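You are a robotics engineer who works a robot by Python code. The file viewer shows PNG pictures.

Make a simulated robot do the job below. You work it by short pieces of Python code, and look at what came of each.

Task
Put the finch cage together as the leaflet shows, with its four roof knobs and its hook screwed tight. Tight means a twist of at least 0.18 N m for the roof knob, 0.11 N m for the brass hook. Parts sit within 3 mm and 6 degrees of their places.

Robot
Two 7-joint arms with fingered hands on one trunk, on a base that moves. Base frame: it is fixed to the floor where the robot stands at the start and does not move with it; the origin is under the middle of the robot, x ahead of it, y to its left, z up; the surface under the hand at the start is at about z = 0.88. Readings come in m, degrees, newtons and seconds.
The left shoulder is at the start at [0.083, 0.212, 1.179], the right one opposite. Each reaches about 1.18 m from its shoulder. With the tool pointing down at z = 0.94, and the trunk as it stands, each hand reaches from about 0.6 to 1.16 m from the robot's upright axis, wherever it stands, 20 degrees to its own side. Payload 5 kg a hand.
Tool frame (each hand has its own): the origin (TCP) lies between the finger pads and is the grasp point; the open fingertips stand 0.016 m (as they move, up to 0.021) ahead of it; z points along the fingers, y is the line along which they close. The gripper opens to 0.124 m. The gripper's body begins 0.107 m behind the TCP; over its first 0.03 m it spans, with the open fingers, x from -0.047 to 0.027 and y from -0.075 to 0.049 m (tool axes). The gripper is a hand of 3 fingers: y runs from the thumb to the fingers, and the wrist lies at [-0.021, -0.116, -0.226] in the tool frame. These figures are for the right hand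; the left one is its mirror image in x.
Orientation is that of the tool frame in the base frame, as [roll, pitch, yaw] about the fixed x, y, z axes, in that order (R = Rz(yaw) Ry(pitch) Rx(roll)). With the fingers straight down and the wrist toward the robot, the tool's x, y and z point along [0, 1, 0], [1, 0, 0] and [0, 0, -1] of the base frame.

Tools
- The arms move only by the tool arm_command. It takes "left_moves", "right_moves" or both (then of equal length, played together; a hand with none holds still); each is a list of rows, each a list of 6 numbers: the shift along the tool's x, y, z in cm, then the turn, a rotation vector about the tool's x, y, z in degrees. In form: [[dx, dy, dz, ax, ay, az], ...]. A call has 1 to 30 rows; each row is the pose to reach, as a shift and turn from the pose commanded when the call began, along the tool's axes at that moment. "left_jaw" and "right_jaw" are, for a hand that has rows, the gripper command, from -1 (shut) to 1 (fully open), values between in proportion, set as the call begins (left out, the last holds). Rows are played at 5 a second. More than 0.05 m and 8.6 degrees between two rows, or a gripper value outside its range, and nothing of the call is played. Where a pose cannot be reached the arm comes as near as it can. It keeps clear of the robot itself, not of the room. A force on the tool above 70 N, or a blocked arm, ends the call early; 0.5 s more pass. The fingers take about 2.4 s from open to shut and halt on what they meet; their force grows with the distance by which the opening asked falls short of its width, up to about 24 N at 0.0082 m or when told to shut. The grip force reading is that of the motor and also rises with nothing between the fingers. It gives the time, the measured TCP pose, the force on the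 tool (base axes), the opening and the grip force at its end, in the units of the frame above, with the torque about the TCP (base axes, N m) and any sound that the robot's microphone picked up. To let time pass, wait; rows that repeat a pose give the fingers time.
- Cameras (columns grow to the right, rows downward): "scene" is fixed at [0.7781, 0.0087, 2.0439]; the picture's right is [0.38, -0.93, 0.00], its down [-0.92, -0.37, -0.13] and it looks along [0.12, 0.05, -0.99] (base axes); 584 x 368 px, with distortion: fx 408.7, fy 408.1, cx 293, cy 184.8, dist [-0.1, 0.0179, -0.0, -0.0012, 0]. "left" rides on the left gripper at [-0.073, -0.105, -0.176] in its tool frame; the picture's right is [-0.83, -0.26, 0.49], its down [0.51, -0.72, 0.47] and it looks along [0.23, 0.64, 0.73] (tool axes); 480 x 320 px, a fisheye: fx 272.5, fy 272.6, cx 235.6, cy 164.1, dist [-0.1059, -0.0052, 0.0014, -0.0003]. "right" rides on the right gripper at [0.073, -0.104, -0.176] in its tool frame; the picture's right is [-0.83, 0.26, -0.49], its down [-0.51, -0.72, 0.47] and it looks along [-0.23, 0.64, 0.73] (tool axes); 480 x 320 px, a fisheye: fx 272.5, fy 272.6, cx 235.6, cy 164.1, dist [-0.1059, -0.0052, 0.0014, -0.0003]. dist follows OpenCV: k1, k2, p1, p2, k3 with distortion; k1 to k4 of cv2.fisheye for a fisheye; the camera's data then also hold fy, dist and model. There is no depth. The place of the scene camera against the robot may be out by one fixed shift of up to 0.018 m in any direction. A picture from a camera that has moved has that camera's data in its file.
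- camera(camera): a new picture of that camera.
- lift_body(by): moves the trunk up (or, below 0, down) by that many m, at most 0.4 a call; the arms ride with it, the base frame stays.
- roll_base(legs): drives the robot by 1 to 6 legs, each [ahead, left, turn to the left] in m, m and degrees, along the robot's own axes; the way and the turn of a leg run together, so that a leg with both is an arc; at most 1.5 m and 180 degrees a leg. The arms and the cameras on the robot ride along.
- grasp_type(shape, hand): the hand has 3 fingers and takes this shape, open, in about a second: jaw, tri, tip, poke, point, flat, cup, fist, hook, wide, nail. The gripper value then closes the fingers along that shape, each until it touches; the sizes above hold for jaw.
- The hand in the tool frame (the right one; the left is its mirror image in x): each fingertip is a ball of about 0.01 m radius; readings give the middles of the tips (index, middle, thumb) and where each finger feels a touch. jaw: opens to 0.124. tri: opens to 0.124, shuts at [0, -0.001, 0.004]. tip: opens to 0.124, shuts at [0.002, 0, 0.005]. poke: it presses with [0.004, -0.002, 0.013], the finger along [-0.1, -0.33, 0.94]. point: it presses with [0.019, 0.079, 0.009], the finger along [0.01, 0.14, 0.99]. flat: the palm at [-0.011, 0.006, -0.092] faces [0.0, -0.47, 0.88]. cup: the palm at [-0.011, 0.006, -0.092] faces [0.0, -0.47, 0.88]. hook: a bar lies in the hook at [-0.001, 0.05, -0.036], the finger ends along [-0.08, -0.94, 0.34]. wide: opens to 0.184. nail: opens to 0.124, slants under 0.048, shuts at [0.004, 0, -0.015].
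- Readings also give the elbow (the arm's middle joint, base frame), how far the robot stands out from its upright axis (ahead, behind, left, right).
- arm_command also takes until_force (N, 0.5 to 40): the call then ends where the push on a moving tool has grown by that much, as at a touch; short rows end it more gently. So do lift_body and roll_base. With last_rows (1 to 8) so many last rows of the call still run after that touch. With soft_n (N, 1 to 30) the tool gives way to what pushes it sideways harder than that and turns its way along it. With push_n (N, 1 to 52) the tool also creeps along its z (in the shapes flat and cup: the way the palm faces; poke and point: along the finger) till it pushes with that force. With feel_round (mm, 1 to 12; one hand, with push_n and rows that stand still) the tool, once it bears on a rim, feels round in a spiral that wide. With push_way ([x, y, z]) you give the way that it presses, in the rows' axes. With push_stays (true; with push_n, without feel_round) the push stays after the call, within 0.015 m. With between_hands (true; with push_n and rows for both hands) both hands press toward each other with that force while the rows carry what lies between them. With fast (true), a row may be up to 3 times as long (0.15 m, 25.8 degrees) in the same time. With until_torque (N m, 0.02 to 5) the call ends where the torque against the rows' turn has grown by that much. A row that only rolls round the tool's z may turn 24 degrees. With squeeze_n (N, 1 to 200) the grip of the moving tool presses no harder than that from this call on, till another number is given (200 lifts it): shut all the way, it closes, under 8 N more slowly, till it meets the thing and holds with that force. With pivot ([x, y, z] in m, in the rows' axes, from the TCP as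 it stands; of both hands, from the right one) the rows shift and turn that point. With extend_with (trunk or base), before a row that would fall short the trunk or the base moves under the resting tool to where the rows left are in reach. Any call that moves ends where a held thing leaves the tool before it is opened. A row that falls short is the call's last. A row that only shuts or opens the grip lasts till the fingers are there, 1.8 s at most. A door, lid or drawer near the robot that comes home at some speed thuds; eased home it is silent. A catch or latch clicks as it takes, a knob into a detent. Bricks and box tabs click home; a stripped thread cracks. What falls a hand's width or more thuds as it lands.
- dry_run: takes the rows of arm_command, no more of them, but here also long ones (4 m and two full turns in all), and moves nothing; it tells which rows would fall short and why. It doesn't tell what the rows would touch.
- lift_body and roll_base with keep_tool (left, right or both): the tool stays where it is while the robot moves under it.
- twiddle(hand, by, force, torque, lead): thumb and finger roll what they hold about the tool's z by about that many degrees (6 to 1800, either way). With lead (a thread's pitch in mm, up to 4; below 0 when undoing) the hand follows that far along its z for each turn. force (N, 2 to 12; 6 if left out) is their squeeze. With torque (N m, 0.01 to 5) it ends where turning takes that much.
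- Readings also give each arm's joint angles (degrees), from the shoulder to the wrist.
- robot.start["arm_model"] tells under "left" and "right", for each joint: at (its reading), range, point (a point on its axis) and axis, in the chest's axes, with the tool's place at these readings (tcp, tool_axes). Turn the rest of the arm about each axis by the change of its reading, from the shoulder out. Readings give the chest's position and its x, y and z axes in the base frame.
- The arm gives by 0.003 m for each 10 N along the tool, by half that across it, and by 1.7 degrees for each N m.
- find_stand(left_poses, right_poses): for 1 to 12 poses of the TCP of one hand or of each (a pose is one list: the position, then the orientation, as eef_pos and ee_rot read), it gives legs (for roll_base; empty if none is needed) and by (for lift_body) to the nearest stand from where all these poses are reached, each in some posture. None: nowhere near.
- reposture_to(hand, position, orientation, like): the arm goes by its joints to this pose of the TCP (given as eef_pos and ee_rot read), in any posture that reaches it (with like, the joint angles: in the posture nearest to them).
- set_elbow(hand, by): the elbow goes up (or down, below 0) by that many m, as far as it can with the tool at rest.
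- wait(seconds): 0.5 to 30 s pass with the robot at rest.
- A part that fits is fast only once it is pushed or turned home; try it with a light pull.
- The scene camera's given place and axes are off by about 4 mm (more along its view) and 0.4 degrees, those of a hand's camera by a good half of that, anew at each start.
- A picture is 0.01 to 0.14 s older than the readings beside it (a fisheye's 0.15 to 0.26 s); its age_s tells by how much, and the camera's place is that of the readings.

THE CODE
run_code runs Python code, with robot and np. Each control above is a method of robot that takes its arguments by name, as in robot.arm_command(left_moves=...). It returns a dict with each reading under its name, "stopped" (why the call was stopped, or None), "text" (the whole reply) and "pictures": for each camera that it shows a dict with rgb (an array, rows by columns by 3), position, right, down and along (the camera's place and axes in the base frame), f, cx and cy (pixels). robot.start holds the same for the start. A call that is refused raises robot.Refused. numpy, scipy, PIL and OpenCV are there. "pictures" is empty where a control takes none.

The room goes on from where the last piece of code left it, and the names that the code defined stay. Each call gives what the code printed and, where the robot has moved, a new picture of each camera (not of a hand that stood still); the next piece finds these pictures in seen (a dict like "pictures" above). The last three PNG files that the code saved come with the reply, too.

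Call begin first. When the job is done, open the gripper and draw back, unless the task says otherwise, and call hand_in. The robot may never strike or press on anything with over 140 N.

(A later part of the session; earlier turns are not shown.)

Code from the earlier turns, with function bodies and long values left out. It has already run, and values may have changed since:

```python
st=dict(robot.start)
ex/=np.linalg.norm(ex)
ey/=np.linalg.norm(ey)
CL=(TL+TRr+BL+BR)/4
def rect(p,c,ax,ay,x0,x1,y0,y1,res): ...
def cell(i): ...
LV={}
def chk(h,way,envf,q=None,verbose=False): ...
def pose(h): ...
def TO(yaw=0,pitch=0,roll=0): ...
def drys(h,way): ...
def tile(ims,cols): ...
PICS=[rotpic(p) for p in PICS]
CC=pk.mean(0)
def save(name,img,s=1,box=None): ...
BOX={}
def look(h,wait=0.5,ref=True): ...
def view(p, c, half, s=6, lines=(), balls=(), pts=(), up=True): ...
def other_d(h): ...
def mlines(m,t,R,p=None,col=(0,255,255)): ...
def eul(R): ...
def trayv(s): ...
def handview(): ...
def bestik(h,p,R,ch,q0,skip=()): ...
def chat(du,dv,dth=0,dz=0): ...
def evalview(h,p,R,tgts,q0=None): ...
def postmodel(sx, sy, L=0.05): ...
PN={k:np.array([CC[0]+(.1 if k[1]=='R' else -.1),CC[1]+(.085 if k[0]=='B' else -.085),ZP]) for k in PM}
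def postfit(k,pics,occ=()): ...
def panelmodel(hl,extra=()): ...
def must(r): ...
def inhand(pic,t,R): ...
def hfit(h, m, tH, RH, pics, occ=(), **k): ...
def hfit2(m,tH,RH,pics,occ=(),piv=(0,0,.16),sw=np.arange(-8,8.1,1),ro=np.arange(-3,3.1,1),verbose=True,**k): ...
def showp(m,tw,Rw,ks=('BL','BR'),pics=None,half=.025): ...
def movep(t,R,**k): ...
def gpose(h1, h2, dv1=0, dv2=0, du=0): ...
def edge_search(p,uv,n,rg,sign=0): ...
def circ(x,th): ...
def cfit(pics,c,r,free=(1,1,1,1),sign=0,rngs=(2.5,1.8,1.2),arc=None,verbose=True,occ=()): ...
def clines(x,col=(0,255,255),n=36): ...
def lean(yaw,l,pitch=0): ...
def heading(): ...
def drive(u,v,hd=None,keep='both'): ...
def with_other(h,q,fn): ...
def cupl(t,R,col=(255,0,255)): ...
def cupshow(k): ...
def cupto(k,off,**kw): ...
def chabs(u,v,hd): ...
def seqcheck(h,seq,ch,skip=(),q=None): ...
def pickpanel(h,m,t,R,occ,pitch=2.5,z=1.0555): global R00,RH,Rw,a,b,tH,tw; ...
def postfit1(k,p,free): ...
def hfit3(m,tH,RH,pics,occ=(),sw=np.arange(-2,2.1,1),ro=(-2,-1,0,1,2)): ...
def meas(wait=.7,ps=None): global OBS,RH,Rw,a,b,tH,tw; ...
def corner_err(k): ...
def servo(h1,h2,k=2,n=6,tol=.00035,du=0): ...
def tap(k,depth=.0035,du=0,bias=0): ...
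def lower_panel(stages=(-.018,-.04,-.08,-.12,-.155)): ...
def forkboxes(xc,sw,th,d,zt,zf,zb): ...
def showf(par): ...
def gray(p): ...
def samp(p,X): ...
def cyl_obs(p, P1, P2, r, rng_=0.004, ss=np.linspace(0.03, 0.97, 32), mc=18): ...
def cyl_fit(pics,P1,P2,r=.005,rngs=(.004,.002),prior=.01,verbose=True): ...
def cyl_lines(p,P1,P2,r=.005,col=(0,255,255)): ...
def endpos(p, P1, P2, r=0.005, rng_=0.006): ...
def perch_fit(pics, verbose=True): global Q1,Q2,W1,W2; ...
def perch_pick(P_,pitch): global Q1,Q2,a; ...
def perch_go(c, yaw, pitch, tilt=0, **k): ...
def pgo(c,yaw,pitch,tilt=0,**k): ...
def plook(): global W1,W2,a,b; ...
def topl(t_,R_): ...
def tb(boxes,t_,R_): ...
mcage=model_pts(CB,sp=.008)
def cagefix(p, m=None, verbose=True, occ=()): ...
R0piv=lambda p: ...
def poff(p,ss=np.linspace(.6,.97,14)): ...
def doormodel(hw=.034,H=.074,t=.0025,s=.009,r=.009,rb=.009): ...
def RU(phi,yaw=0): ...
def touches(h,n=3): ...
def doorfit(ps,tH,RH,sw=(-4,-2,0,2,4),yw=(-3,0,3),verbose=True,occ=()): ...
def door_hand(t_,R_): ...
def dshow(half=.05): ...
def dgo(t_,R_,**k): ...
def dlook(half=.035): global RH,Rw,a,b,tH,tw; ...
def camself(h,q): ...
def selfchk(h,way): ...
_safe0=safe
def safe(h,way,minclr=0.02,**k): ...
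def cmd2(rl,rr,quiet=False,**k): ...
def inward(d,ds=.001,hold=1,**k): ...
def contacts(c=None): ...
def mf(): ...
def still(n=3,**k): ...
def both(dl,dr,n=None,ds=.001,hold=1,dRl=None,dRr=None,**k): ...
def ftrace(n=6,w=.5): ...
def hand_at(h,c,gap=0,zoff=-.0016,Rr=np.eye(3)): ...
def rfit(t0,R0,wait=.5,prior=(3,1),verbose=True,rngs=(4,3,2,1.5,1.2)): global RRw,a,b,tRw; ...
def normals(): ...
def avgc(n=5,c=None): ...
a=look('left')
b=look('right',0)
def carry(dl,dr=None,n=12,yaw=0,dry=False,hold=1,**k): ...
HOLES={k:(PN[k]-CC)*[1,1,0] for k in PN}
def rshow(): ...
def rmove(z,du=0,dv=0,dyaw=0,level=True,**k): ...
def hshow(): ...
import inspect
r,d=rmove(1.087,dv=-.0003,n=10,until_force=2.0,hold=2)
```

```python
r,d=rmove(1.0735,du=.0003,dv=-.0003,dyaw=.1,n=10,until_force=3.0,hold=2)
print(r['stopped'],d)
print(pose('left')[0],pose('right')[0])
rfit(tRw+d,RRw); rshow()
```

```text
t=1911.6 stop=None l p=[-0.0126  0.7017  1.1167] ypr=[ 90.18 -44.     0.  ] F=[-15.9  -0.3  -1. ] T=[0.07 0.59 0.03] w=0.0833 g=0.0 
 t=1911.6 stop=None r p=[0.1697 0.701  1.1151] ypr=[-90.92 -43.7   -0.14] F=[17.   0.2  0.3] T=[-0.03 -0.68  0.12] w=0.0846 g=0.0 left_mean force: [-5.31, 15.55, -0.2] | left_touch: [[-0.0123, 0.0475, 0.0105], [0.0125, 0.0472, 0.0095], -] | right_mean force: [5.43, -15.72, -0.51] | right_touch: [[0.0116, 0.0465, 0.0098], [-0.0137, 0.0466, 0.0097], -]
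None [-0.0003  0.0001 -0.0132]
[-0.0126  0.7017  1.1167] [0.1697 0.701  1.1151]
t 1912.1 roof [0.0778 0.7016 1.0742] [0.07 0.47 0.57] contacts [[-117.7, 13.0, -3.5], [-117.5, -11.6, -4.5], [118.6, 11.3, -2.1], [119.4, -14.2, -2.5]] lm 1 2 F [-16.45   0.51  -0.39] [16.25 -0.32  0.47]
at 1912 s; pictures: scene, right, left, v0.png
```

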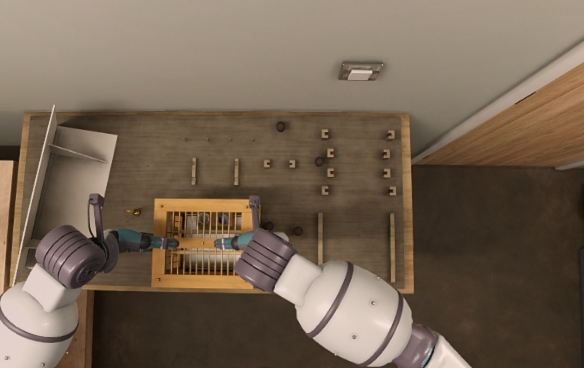

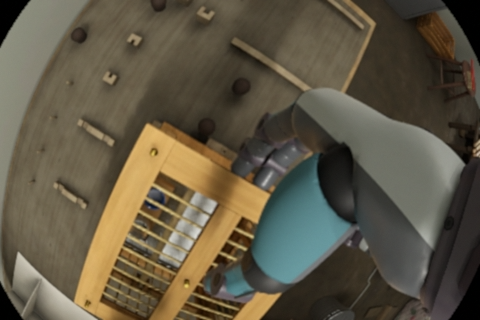

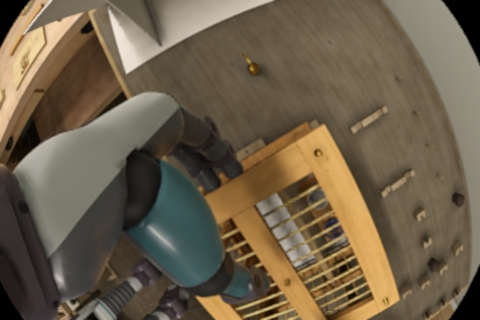

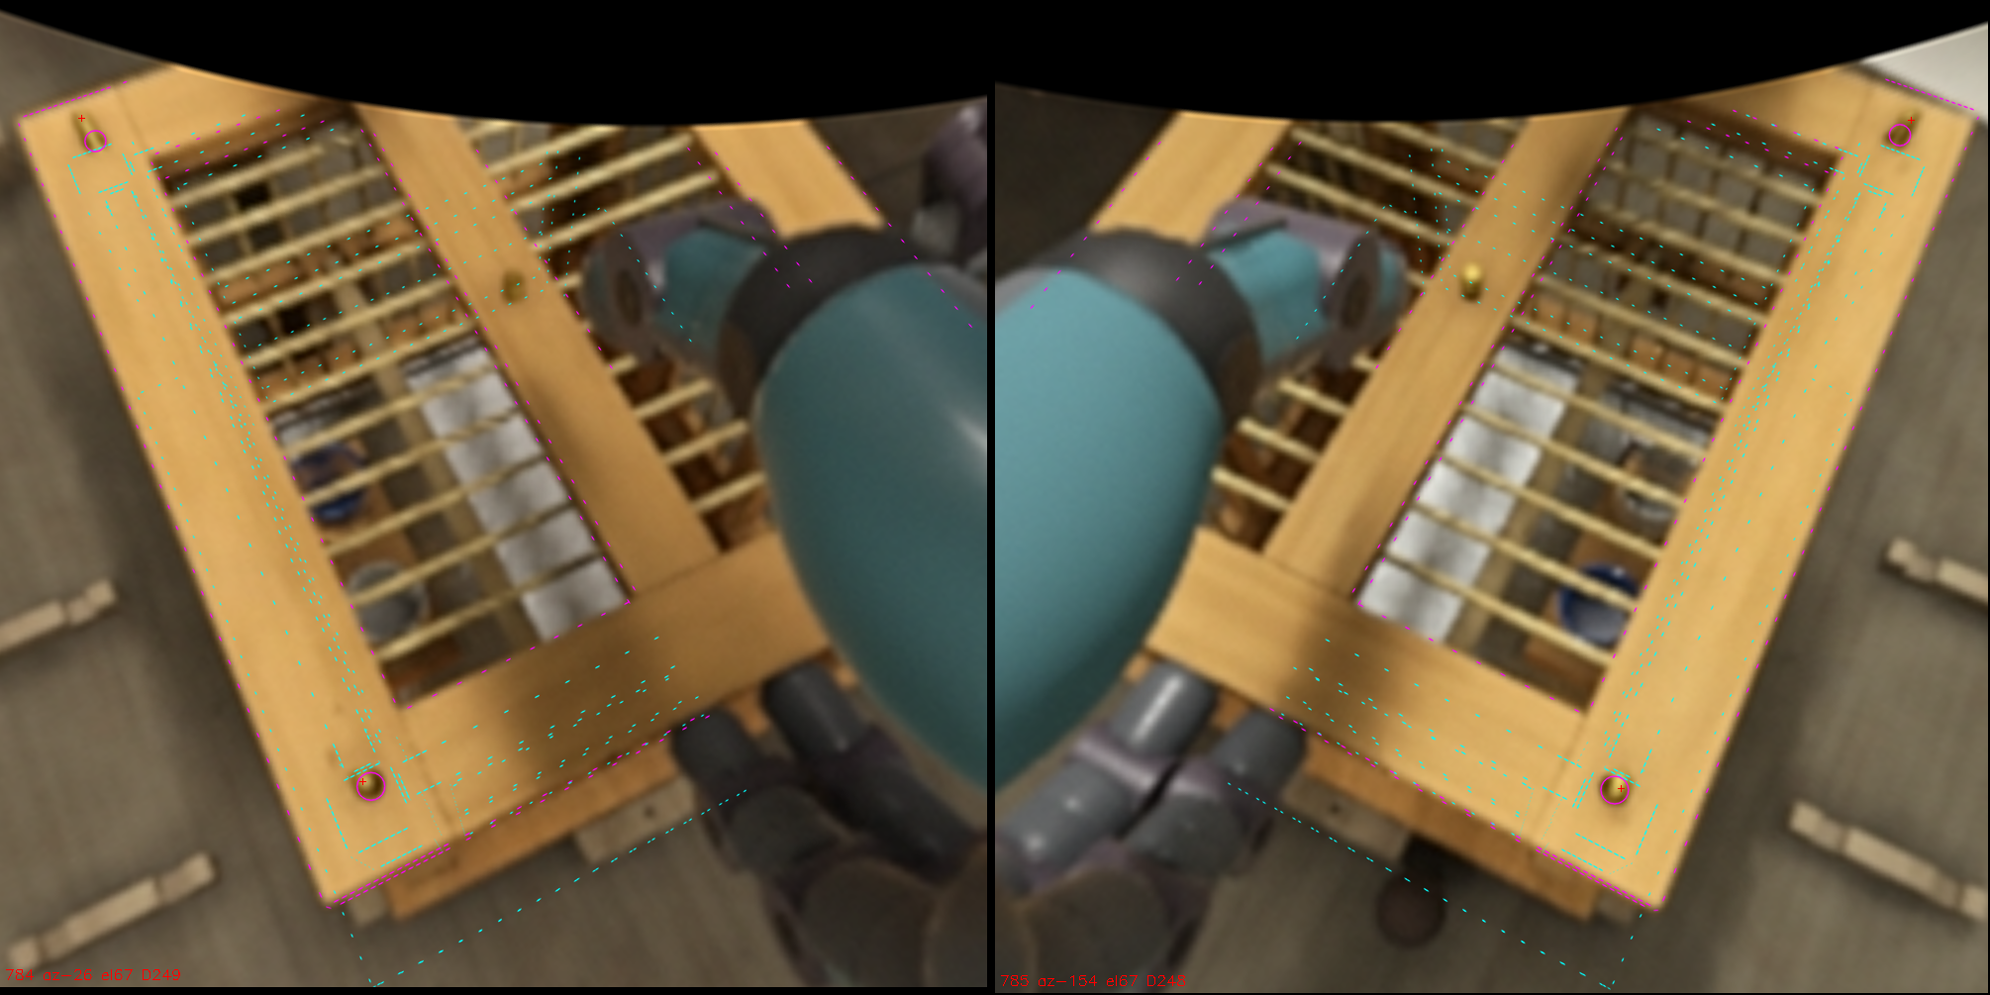

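```python
r=carry([0,0,-.0052],[0,0,-.004],n=5,until_force=4.0,hold=2)
print(r['stopped'])
print(pose('left')[0],pose('right')[0])
rfit(tRw+[0,0,-.003],RRw); rshow()
```

```text
t=1913.6 stop=TOUCH row 5  l p=[-0.0164  0.7024  1.1141] ypr=[ 90.28 -43.3    0.  ] F=[-6.3  1.4 -0.1] T=[-0.    0.25  0.05] w=0.0802 g=0.0 
 t=1913.6 stop=TOUCH row 5  r p=[0.1718 0.7032 1.1152] ypr=[-90.91 -43.1   -0.14] F=[ 5.9 -0.3 -0.5] T=[ 0.01 -0.14  0.02] w=0.0826 g=0.0 left_touch: [[-0.0125, 0.0418, 0.0118], [0.0129, 0.0425, 0.012], -] | right_touch: [[0.0125, 0.0434, 0.011], [-0.0118, 0.0434, 0.0097], -]
stopped in row 5 (left hand): the force on the tool changed by as much as was asked; the commanded pose now lies on the row's line, as far along as the tool got
[-0.0164  0.7024  1.1141] [0.1718 0.7032 1.1152]
t 1914.1 roof [0.0781 0.7024 1.0738] [0.17 0.37 0.31] contacts [[-119.6, 12.5, -4.3], [-118.9, -12.2, -4.2], [118.8, 10.9, -1.6], [118.6, -13.0, -2.3]] lm 1 2 F [-4.6   0.31  0.04] [ 4.65 -0.24 -0.32]
at 1914 s; pictures: scene, v0.png
```

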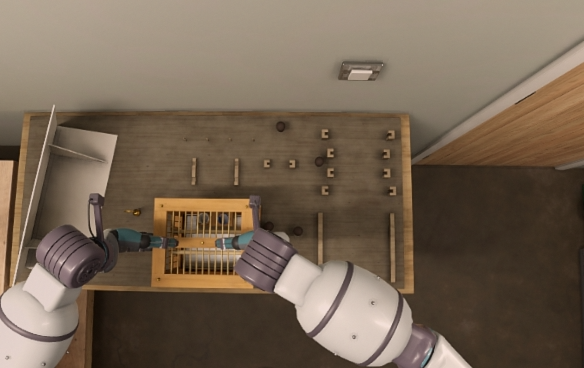

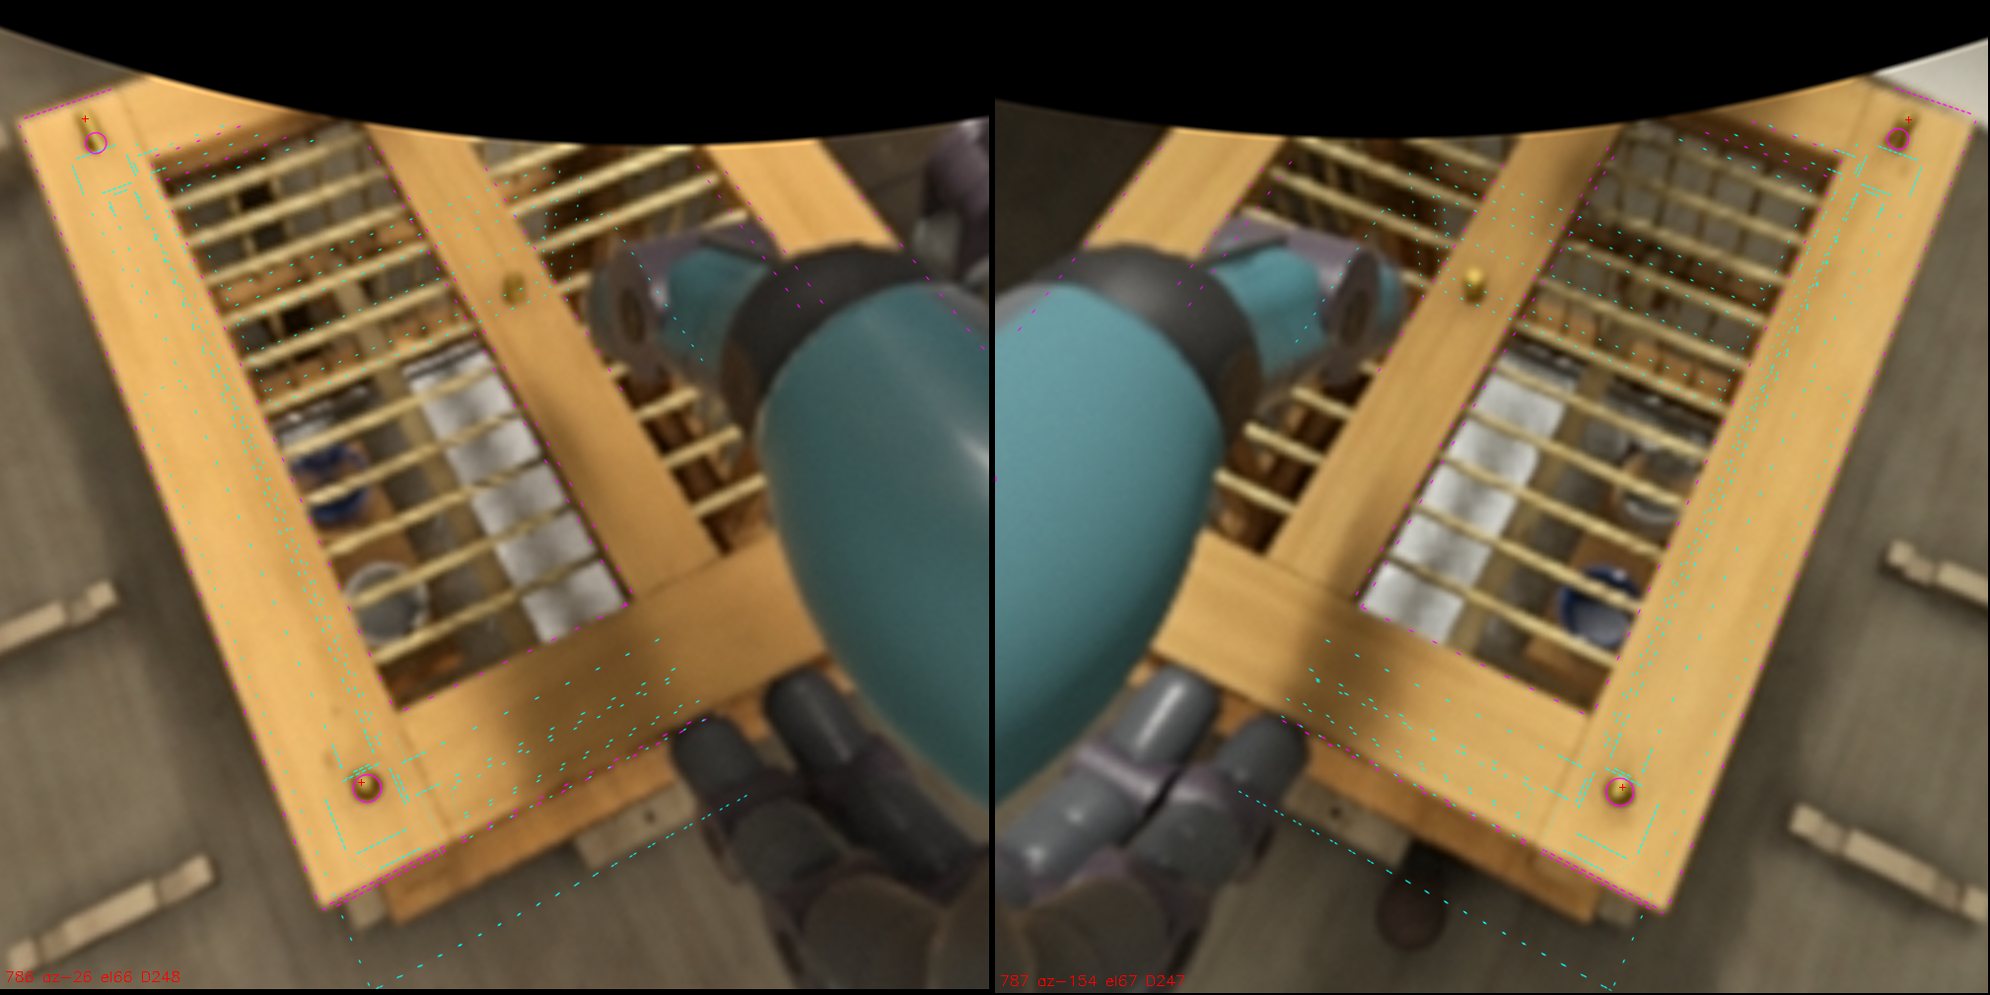

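```python
both([-.012,0,0],[.012,0,0],ds=.002)
rfit(tRw,RRw)
both([0,0,.04],[0,0,.04],ds=.01)
rfit(tRw,RRw); rshow()
```

```text
t=1915.7 stop=None l p=[-0.0261  0.7032  1.1139] ypr=[ 90.18 -43.8    0.  ] F=[ 0.3  0.4 -0.5] T=[-0.03 -0.01  0.01] w=0.0815 g=0.1 
 t=1915.7 stop=None r p=[0.1824 0.7013 1.1149] ypr=[-90.92 -43.5    0.  ] F=[0.1 0.2 0.5] T=[ 0.02  0.02 -0.02] w=0.0852 g=0.0 
t 1916.2 roof [0.0781 0.7026 1.0736] [ 0.05  0.03 -0.08] contacts [[-129.1, 12.8, -3.0], [-128.4, -11.9, -3.1], [129.2, 10.5, -1.8], [129.0, -13.3, -2.6]] lm 1 1 F [ 0.21 -0.12  0.12] [-0.23  0.18  0.15]
t=1917.5 stop=None l p=[-0.024   0.7015  1.1539] ypr=[ 90.18 -43.9    0.  ] F=[0.5 0.  0.6] T=[0.01 0.01 0.  ] w=0.0815 g=0.1 
 t=1917.5 stop=None r p=[0.1825 0.7019 1.1539] ypr=[-91.01 -43.5   -0.14] F=[-0.3 -0.3 -0.1] T=[ 0.   -0.02  0.02] w=0.0852 g=0.0 
t 1918.0 roof [0.0785 0.7025 1.0731] [ 0.1   0.25 -0.15] contacts [[-129.5, 12.6, 37.5], [-128.8, -12.1, 37.5], [129.1, 11.1, 37.8], [129.0, -12.7, 37.1]] lm 1 2 F [-0.31 -0.02  0.18] [-0.1  -0.07 -0.22]
at 1918 s; pictures: scene, right, left, v0.png
```

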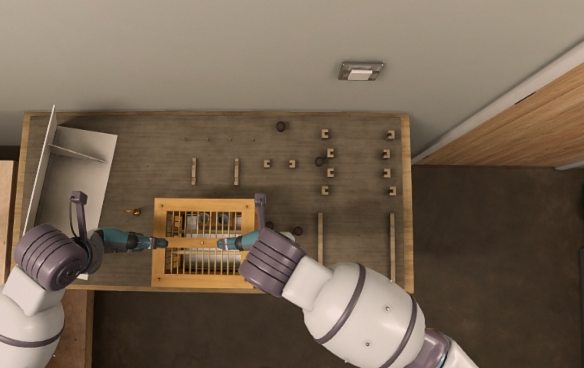

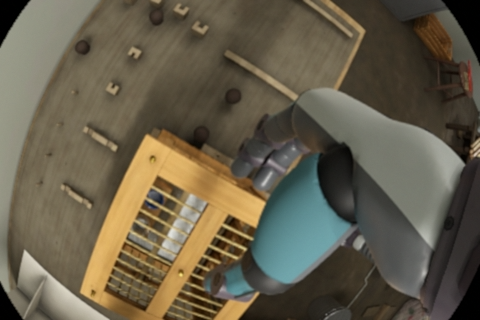

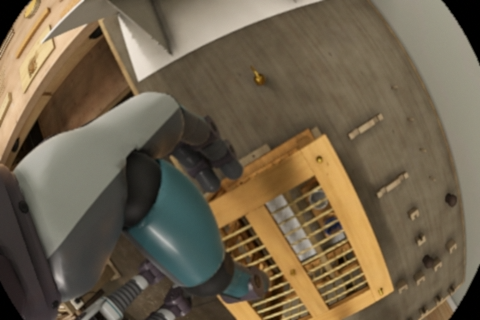

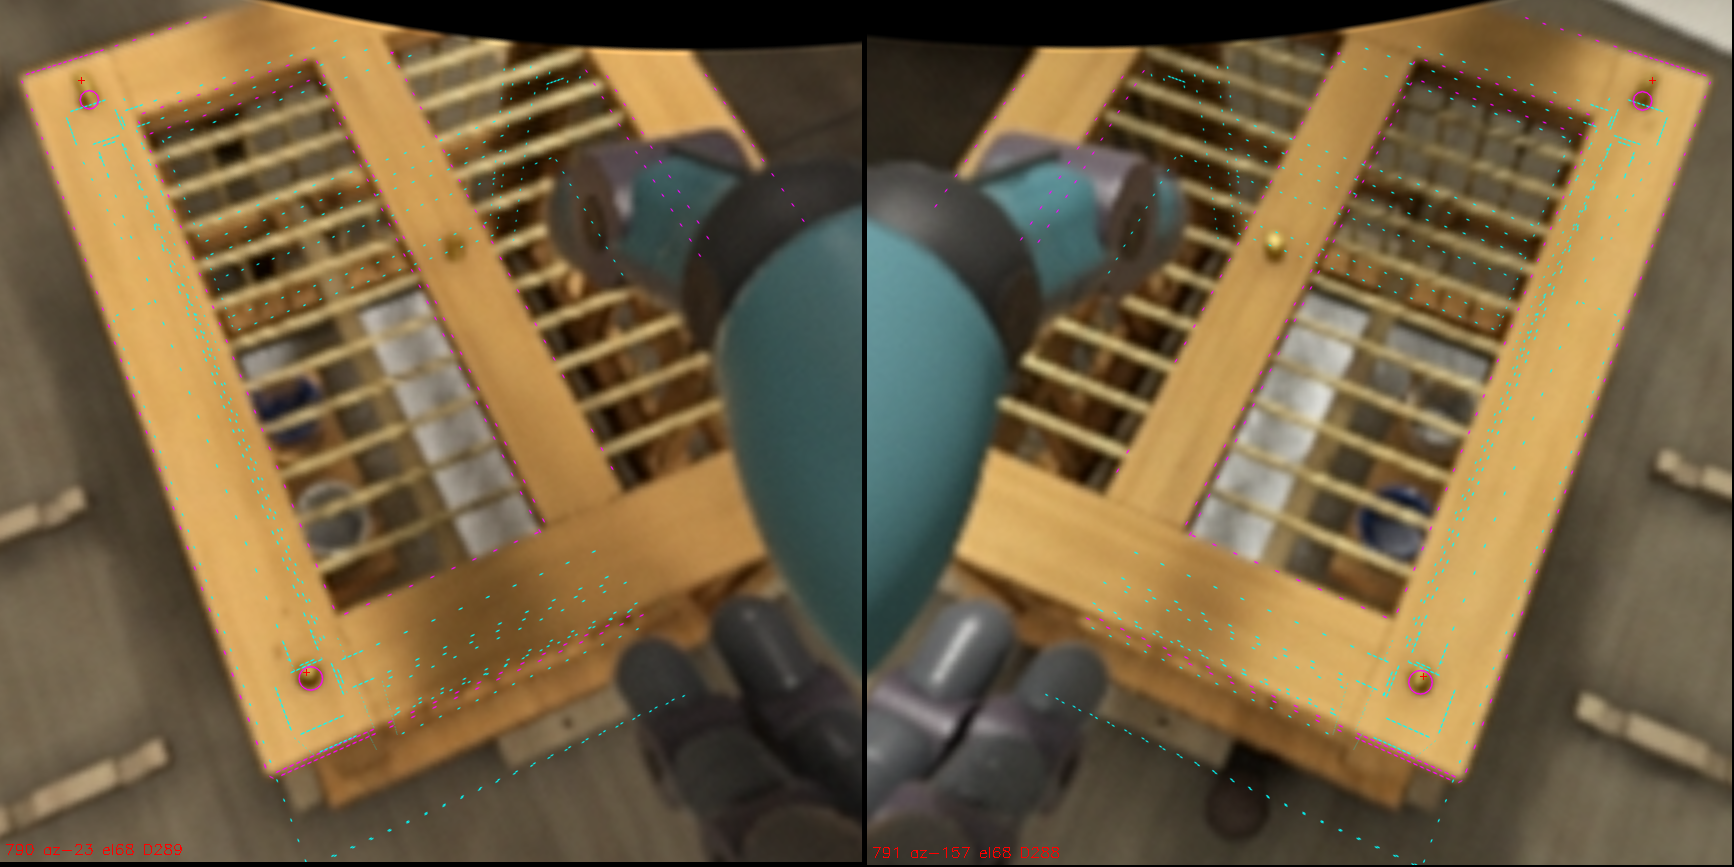

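```python
BOX['roof']=(np.array([CC[0]-.118,CC[1]-.103,1.0707]),np.array([CC[0]+.118,CC[1]+.103,1.084]))
BOX['stud']=(np.array([CC[0]-.003,CC[1]-.003,1.08]),np.array([CC[0]+.003,CC[1]+.003,1.094]))
BOX.pop('door',None)
must(both([-.01,0,.03],[.02,0,.03],ds=.01,quiet=True))
wR=[([.26,.70,1.19],TO(-80,-20)),([.30,.70,1.19],TO(-40,0)),([.32,.70,1.17],TO(0,0))]
wL=[([-.05,.66,1.2],TO(70,-20)),([-.06,.62,1.2],TO(35,0)),([-.06,.60,1.2],TO(0,10))]
print(chk('right',wR)); print(drys('right',wR) if 0 else ''); print(chk('left',wL))
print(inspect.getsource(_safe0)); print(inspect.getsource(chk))
```

```text
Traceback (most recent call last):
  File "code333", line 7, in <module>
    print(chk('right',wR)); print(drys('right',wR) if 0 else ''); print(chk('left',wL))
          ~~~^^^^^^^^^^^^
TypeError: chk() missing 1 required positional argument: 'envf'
at 1919 s; pictures: scene, right, left
```

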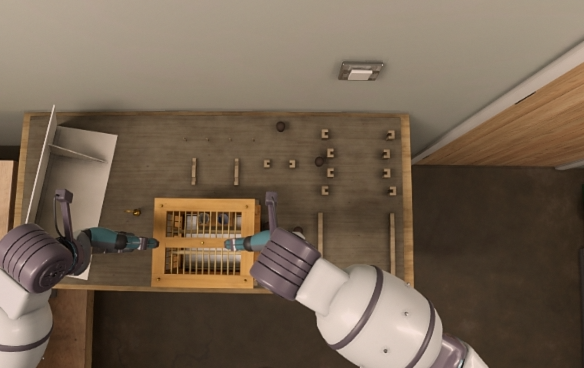

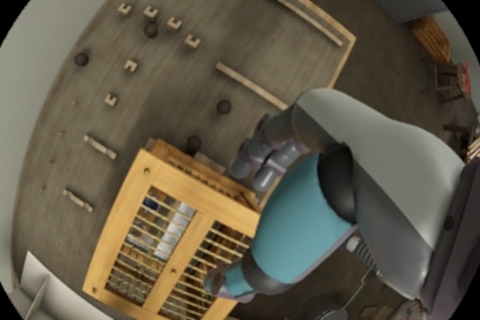

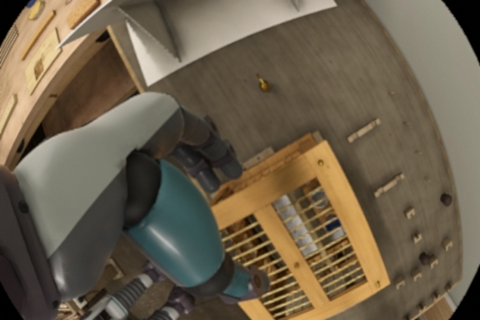

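```python
for w in wR: must(safe('right',[w])); print(st['right_joint angles'])
```

```text
t=1920.7 stop=None r p=[0.2597 0.7002 1.1893] ypr=[-79.96 -20.3   -0.11] F=[0.  0.  0.6] T=[0.04 0.01 0.01] w=0.0853 g=0.0 
   clr plan (np.float64(0.077), 0) now (np.float64(0.111), 2) q [106.8, 16.9, -93.2, 79.2, 86.6, -103.3, 138.8]
[106.8, 16.9, -93.2, 79.2, 86.6, -103.3, 138.8]
t=1922.6 stop=None r p=[0.3006 0.6994 1.1912] ypr=[-40.22   0.4   -0.  ] F=[-0.5  1.6  0.5] T=[-0.04 -0.    0.  ] w=0.0853 g=0.1 
   clr plan (np.float64(0.107), 2) now (np.float64(0.115), 2) q [112.6, 21.6, -102.7, 94.4, 67.1, -94.5, 110.2]
[112.6, 21.6, -102.7, 94.4, 67.1, -94.5, 110.2]
t=1924.2 stop=None r p=[0.3219 0.7003 1.1695] ypr=[0.28 0.   0.1 ] F=[0.8 0.2 0. ] T=[0.04 0.04 0.01] w=0.0853 g=0.2 
   clr plan (np.float64(0.116), 2) now (np.float64(0.126), 0) q [111.1, 33.1, -102.9, 101.8, 62.9, -68.5, 74.3]
[111.1, 33.1, -102.9, 101.8, 62.9, -68.5, 74.3]
at 1924 s; pictures: scene, right
```

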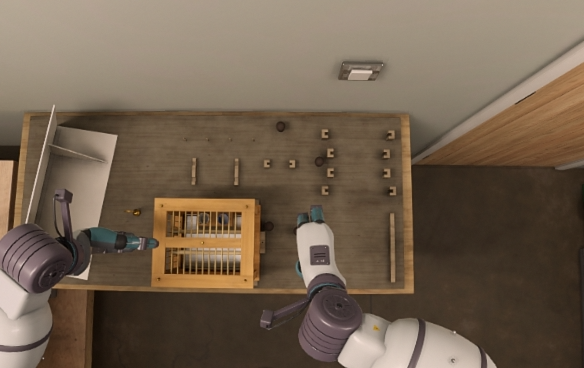

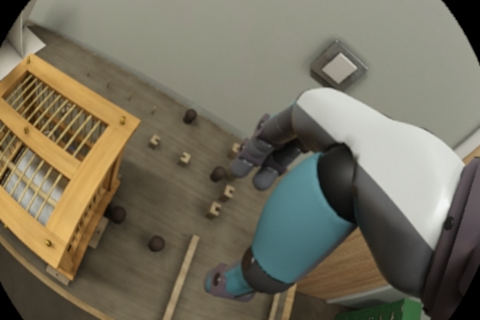

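```python
for w in wL: must(safe('left',[w])); print(st['left_joint angles'])
TGs=[PN['FL'],PN['FR'],[CC[0],.61,.915],PN['BL']]
for p_,R_ in [((-.02,.55,.97),TO(-10,50)),((-.02,.55,1.03),TO(-10,60)),((-.04,.55,1.05),TO(-10,75)),((-.04,.55,1.07),TO(-10,90))]:
    evalview('left',p_,R_,TGs)
```

```text
t=1926.4 stop=None l p=[-0.0499  0.6602  1.1991] ypr=[ 70.42 -20.1    0.11] F=[0.3 0.4 0.6] T=[-0.02  0.01 -0.01] w=0.0816 g=0.0 
   clr plan (np.float64(0.064), 0) now (np.float64(0.094), 0) q [97.1, 54.7, -78.0, 97.2, 74.2, -107.1, 110.7]
[97.1, 54.7, -78.0, 97.2, 74.2, -107.1, 110.7]
t=1928.3 stop=None l p=[-0.061   0.6202  1.1986] ypr=[34.68  0.1   0.3 ] F=[-0.5 -0.5  0.1] T=[ 0.    0.03 -0.01] w=0.0816 g=0.1 
   clr plan (np.float64(0.096), 0) now (np.float64(0.1), 2) q [98.0, 63.9, -82.2, 116.9, 55.6, -95.3, 85.6]
[98.0, 63.9, -82.2, 116.9, 55.6, -95.3, 85.6]
t=1930.0 stop=None l p=[-0.0584  0.6001  1.2009] ypr=[-0.1 10.1 -0.1] F=[0.4 0.1 0.3] T=[0.04 0.02 0.  ] w=0.0816 g=0.0 
   clr plan (np.float64(0.1), 2) now (np.float64(0.107), 2) q [93.8, 76.5, -80.2, 124.9, 53.9, -65.6, 57.1]
[93.8, 76.5, -80.2, 124.9, 53.9, -65.6, 57.1]
left [-0.02  0.55  0.97] [-10.  50.  -0.] [ 56.  76. -94. 123. -57. -55. 125.] e0 clr 0.009@1 px[187. 125.]M az98 el-14 d0.289 px[337.  41.] az60 el-12 d0.329 px[343. 202.] az77 el18 d0.291 px[211. 138.] az95 el-9 d0.455
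left [-0.02  0.55  1.03] [-10.  60.   0.] [ 58.  77. -95. 126. -65. -61. 129.] e0 clr 0.008@1 px[223. 183.]M az98 el-9 d0.287 px[372.  97.] az60 el-8 d0.327 px[371. 260.] az77 el22 d0.302 px[243. 190.] az95 el-5 d0.455
left [-0.04  0.55  1.05] [-10.  75.   0.] [ 57.  75. -98. 119. -81. -73. 139.] e0 clr 0.024@1 px[258. 206.] az94 el-15 d0.285 px[403. 125.] az57 el-13 d0.336 px[402. 284.] az73 el16 d0.289 px[276. 227.] az93 el-10 d0.450
left [-0.04  0.55  1.07] [-10.  90.   0.] [ 56.  70. -98. 113. -92. -86. 143.] e0 clr 0.044@2 px[272. 238.] az95 el-22 d0.275 px[424. 156.] az55 el-19 d0.326 px[417. 318.]M az73 el11 d0.262 px[295. 270.] az93 el-14 d0.436
at 1930 s; pictures: scene, left
```

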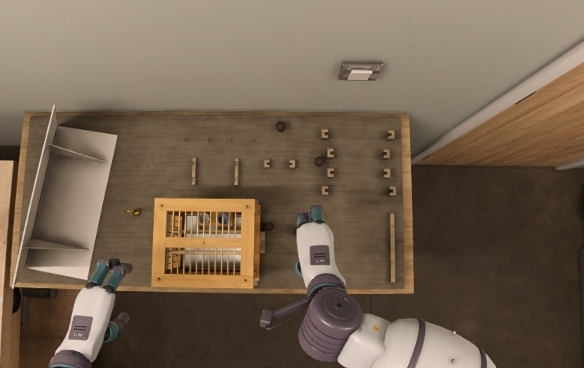

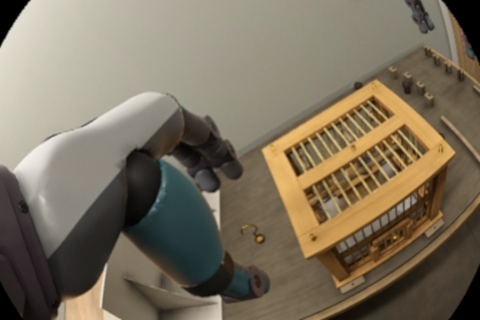

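```python
for p_,R_ in [((-.09,.56,1.04),TO(-10,50)),((-.09,.56,1.0),TO(-10,40)),((-.09,.58,1.0),TO(-15,35)),((-.1,.6,1.02),TO(-20,40)),((-.09,.6,.99),TO(-20,30))]:
    evalview('left',p_,R_,TGs)
    print(selfchk('left',[(p_,R_)])[0].min(), chk('left',[(np.array(p_),R_)],other_d('left')))
```

```text
left [-0.09  0.56  1.04] [-10.  50.  -0.] [ 66.  86. -96. 125. -56. -45. 130.] e0 clr 0.022@0 px[280. 146.] az83 el1 d0.270 px[407.  68.] az49 el0 d0.354 px[412. 218.] az63 el28 d0.332 px[269. 152.] az86 el0 d0.439
0.107 ((np.float64(0.02), 0), np.float64(0.0), array([ 64.,  86., -95., 125., -56., -45., 130.]))
left [-0.09  0.56  1.  ] [-10.  40.  -0.] [ 65.  85. -94. 124. -42. -39. 120.] e0 clr 0.028@3 px[251. 102.] az84 el-1 d0.261 px[384.  27.] az49 el-1 d0.346 px[394. 178.] az63 el28 d0.322 px[242. 109.] az86 el-0 d0.431
0.107 ((np.float64(0.013), 0), np.float64(0.0), array([ 64.,  85., -93., 124., -42., -39., 120.]))
left [-0.09  0.58  1.  ] [-15.  35.   0.] [ 65.  84. -89. 121. -33. -27. 112.] e0 clr 0.021@3 px[246.  99.] az79 el3 d0.241 px[379.  21.] az44 el2 d0.341 px[391. 174.] az58 el32 d0.319 px[225. 105.] az84 el2 d0.409
0.104 ((np.float64(0.01), 0), np.float64(0.1), array([ 64.,  84., -89., 121., -33., -27., 112.]))
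left [-0.1   0.6   1.02] [-20.  40.  -0.] [ 61.  84. -84. 116. -54. -22. 131.] e0 clr 0.03@3 px[272. 115.] az71 el4 d0.236 px[391.  41.] az39 el3 d0.355 px[406. 190.] az51 el32 d0.327 px[236. 128.] az79 el2 d0.401
0.1 ((np.float64(0.017), 0), np.float64(0.0), array([ 60.,  84., -83., 116., -54., -21., 131.]))
left [-0.09  0.6   0.99] [-20.  30.  -0.] [ 63.  82. -84. 116. -17. -18.  96.] e0 clr 0.022@3 px[238.  86.] az74 el5 d0.219 px[370.   8.] az39 el3 d0.335 px[387. 162.] az52 el34 d0.312 px[205.  96.] az81 el3 d0.385
0.099 ((np.float64(0.005), 0), np.float64(0.1), array([ 63.,  82., -84., 116., -17., -18.,  96.]))
at 1930 s; pictures: none, as the robot has not moved
```

```python
must(safe('left',[((-.08,.54,1.16),TO(-10,45)),((-.08,.535,1.04),TO(-10,52))],minclr=.015))
pic=look('left',1)
ims=[view(pic,PN[k]+[0,0,.003],(.035,.03),12,mlines(mcage,CC,np.eye(3),pic),pts=[PN[k]+[0,0,.022]]) for k in('FL','FR','BL')]
ims+= [view(pic,PN[k]+[0,0,.003],(.035,.03),12) for k in('FL','FR','BL')]
save('v0.png',tile(ims,3))
save('v1.png',view(pic,[CC[0]-.02,.63,.99],(.15,.12),4.5))
```

```text
t=1932.6 stop=None l p=[-0.0808  0.5352  1.041 ] ypr=[-9.5  52.2  -0.65] F=[-0.7  0.3 -0.1] T=[-0.03  0.03  0.02] w=0.0816 g=0.0 
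   clr plan (np.float64(0.027), 0) now (np.float64(0.028), 0) q [66.3, 86.6, -100.3, 127.8, -60.0, -50.0, 131.9]
at 1934 s; pictures: scene, left, v0.png, v1.png
```

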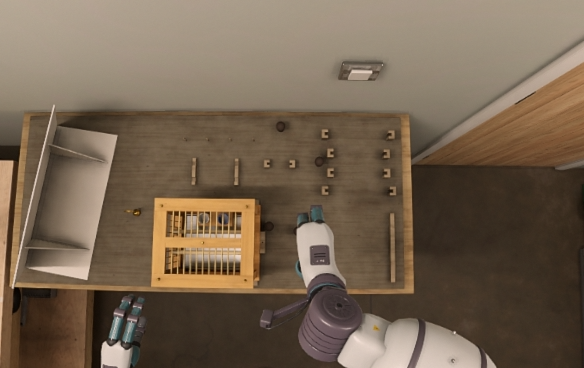

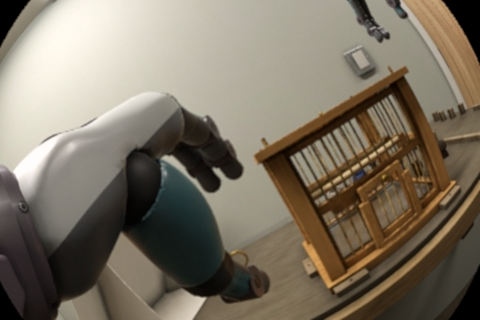

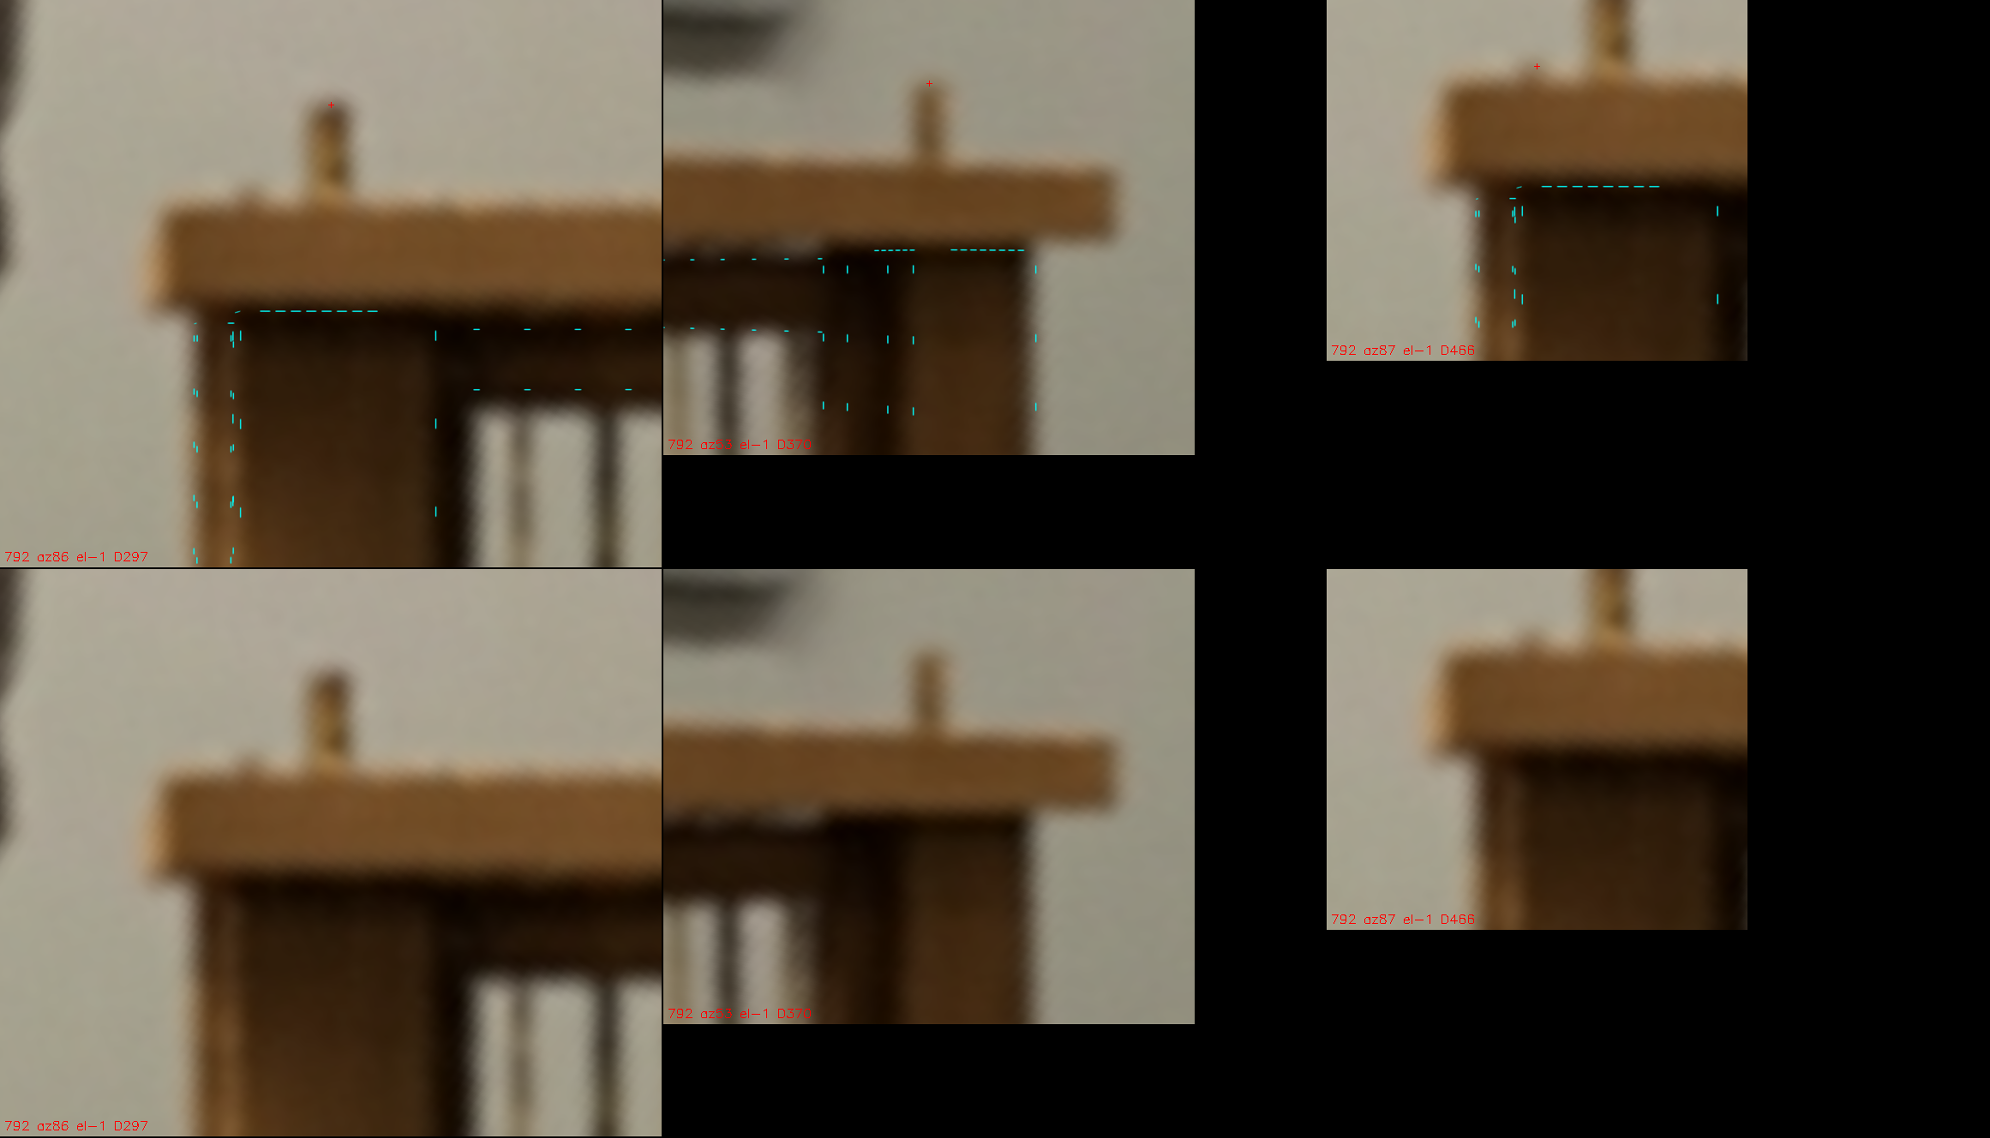

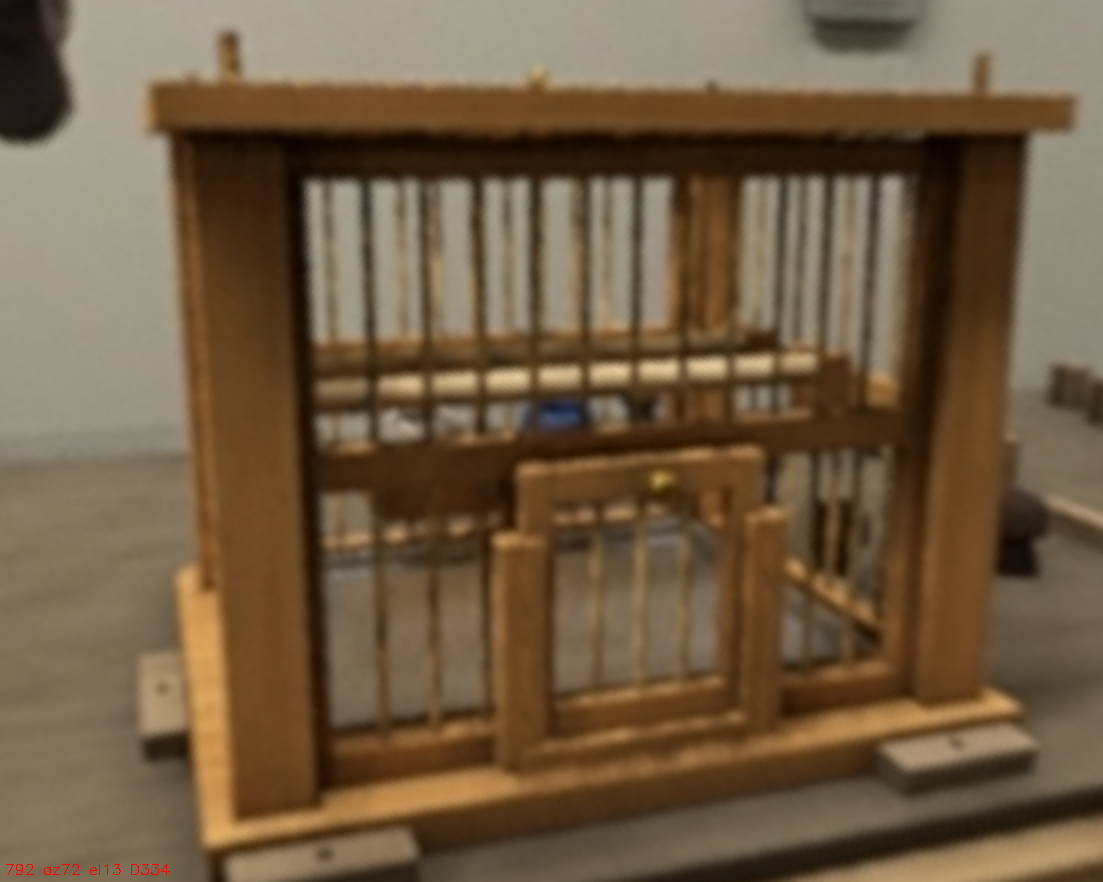

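```python
print({k:(type(v), (v['id'] if isinstance(v,dict) else None)) for k,v in LV.items()})
print(list(PICS.keys())[:30] if isinstance(PICS,dict) else len(PICS))
```

```text
{7: (<class 'dict'>, 4), 6: (<class 'dict'>, 5), 5: (<class 'dict'>, 6), 4: (<class 'dict'>, 7), 8: (<class 'dict'>, 8), 12: (<class 'dict'>, 9)}
793
at 1934 s; pictures: none, as the robot has not moved
```

View /tmp/c10.png

```text
The path /tmp/c10.png does not exist. Please provide a valid path.
```

```python
p=LV[12]
print(cell(10),CL,ex,ey)
try:
    pp=[q for q in PICS if q is not None and q.get('id')==9][0]
except Exception as e: pp=None; print(e)
im=rect(p,cell(11),ex,ey,-.16,.16,-.05,.05,.00018)
save('v0.png',im)
save('v1.png',rect(LV[8],CL,ex,ey,-.21,.21,-.15,.15,.00025))
```

```text
[0.6614 0.7005 0.9424] [0.6233 0.6403 1.0276] [-0.9766 -0.2152  0.0036] [-0.1131  0.4987 -0.8594]
at 1934 s; pictures: v0.png, v1.png
```

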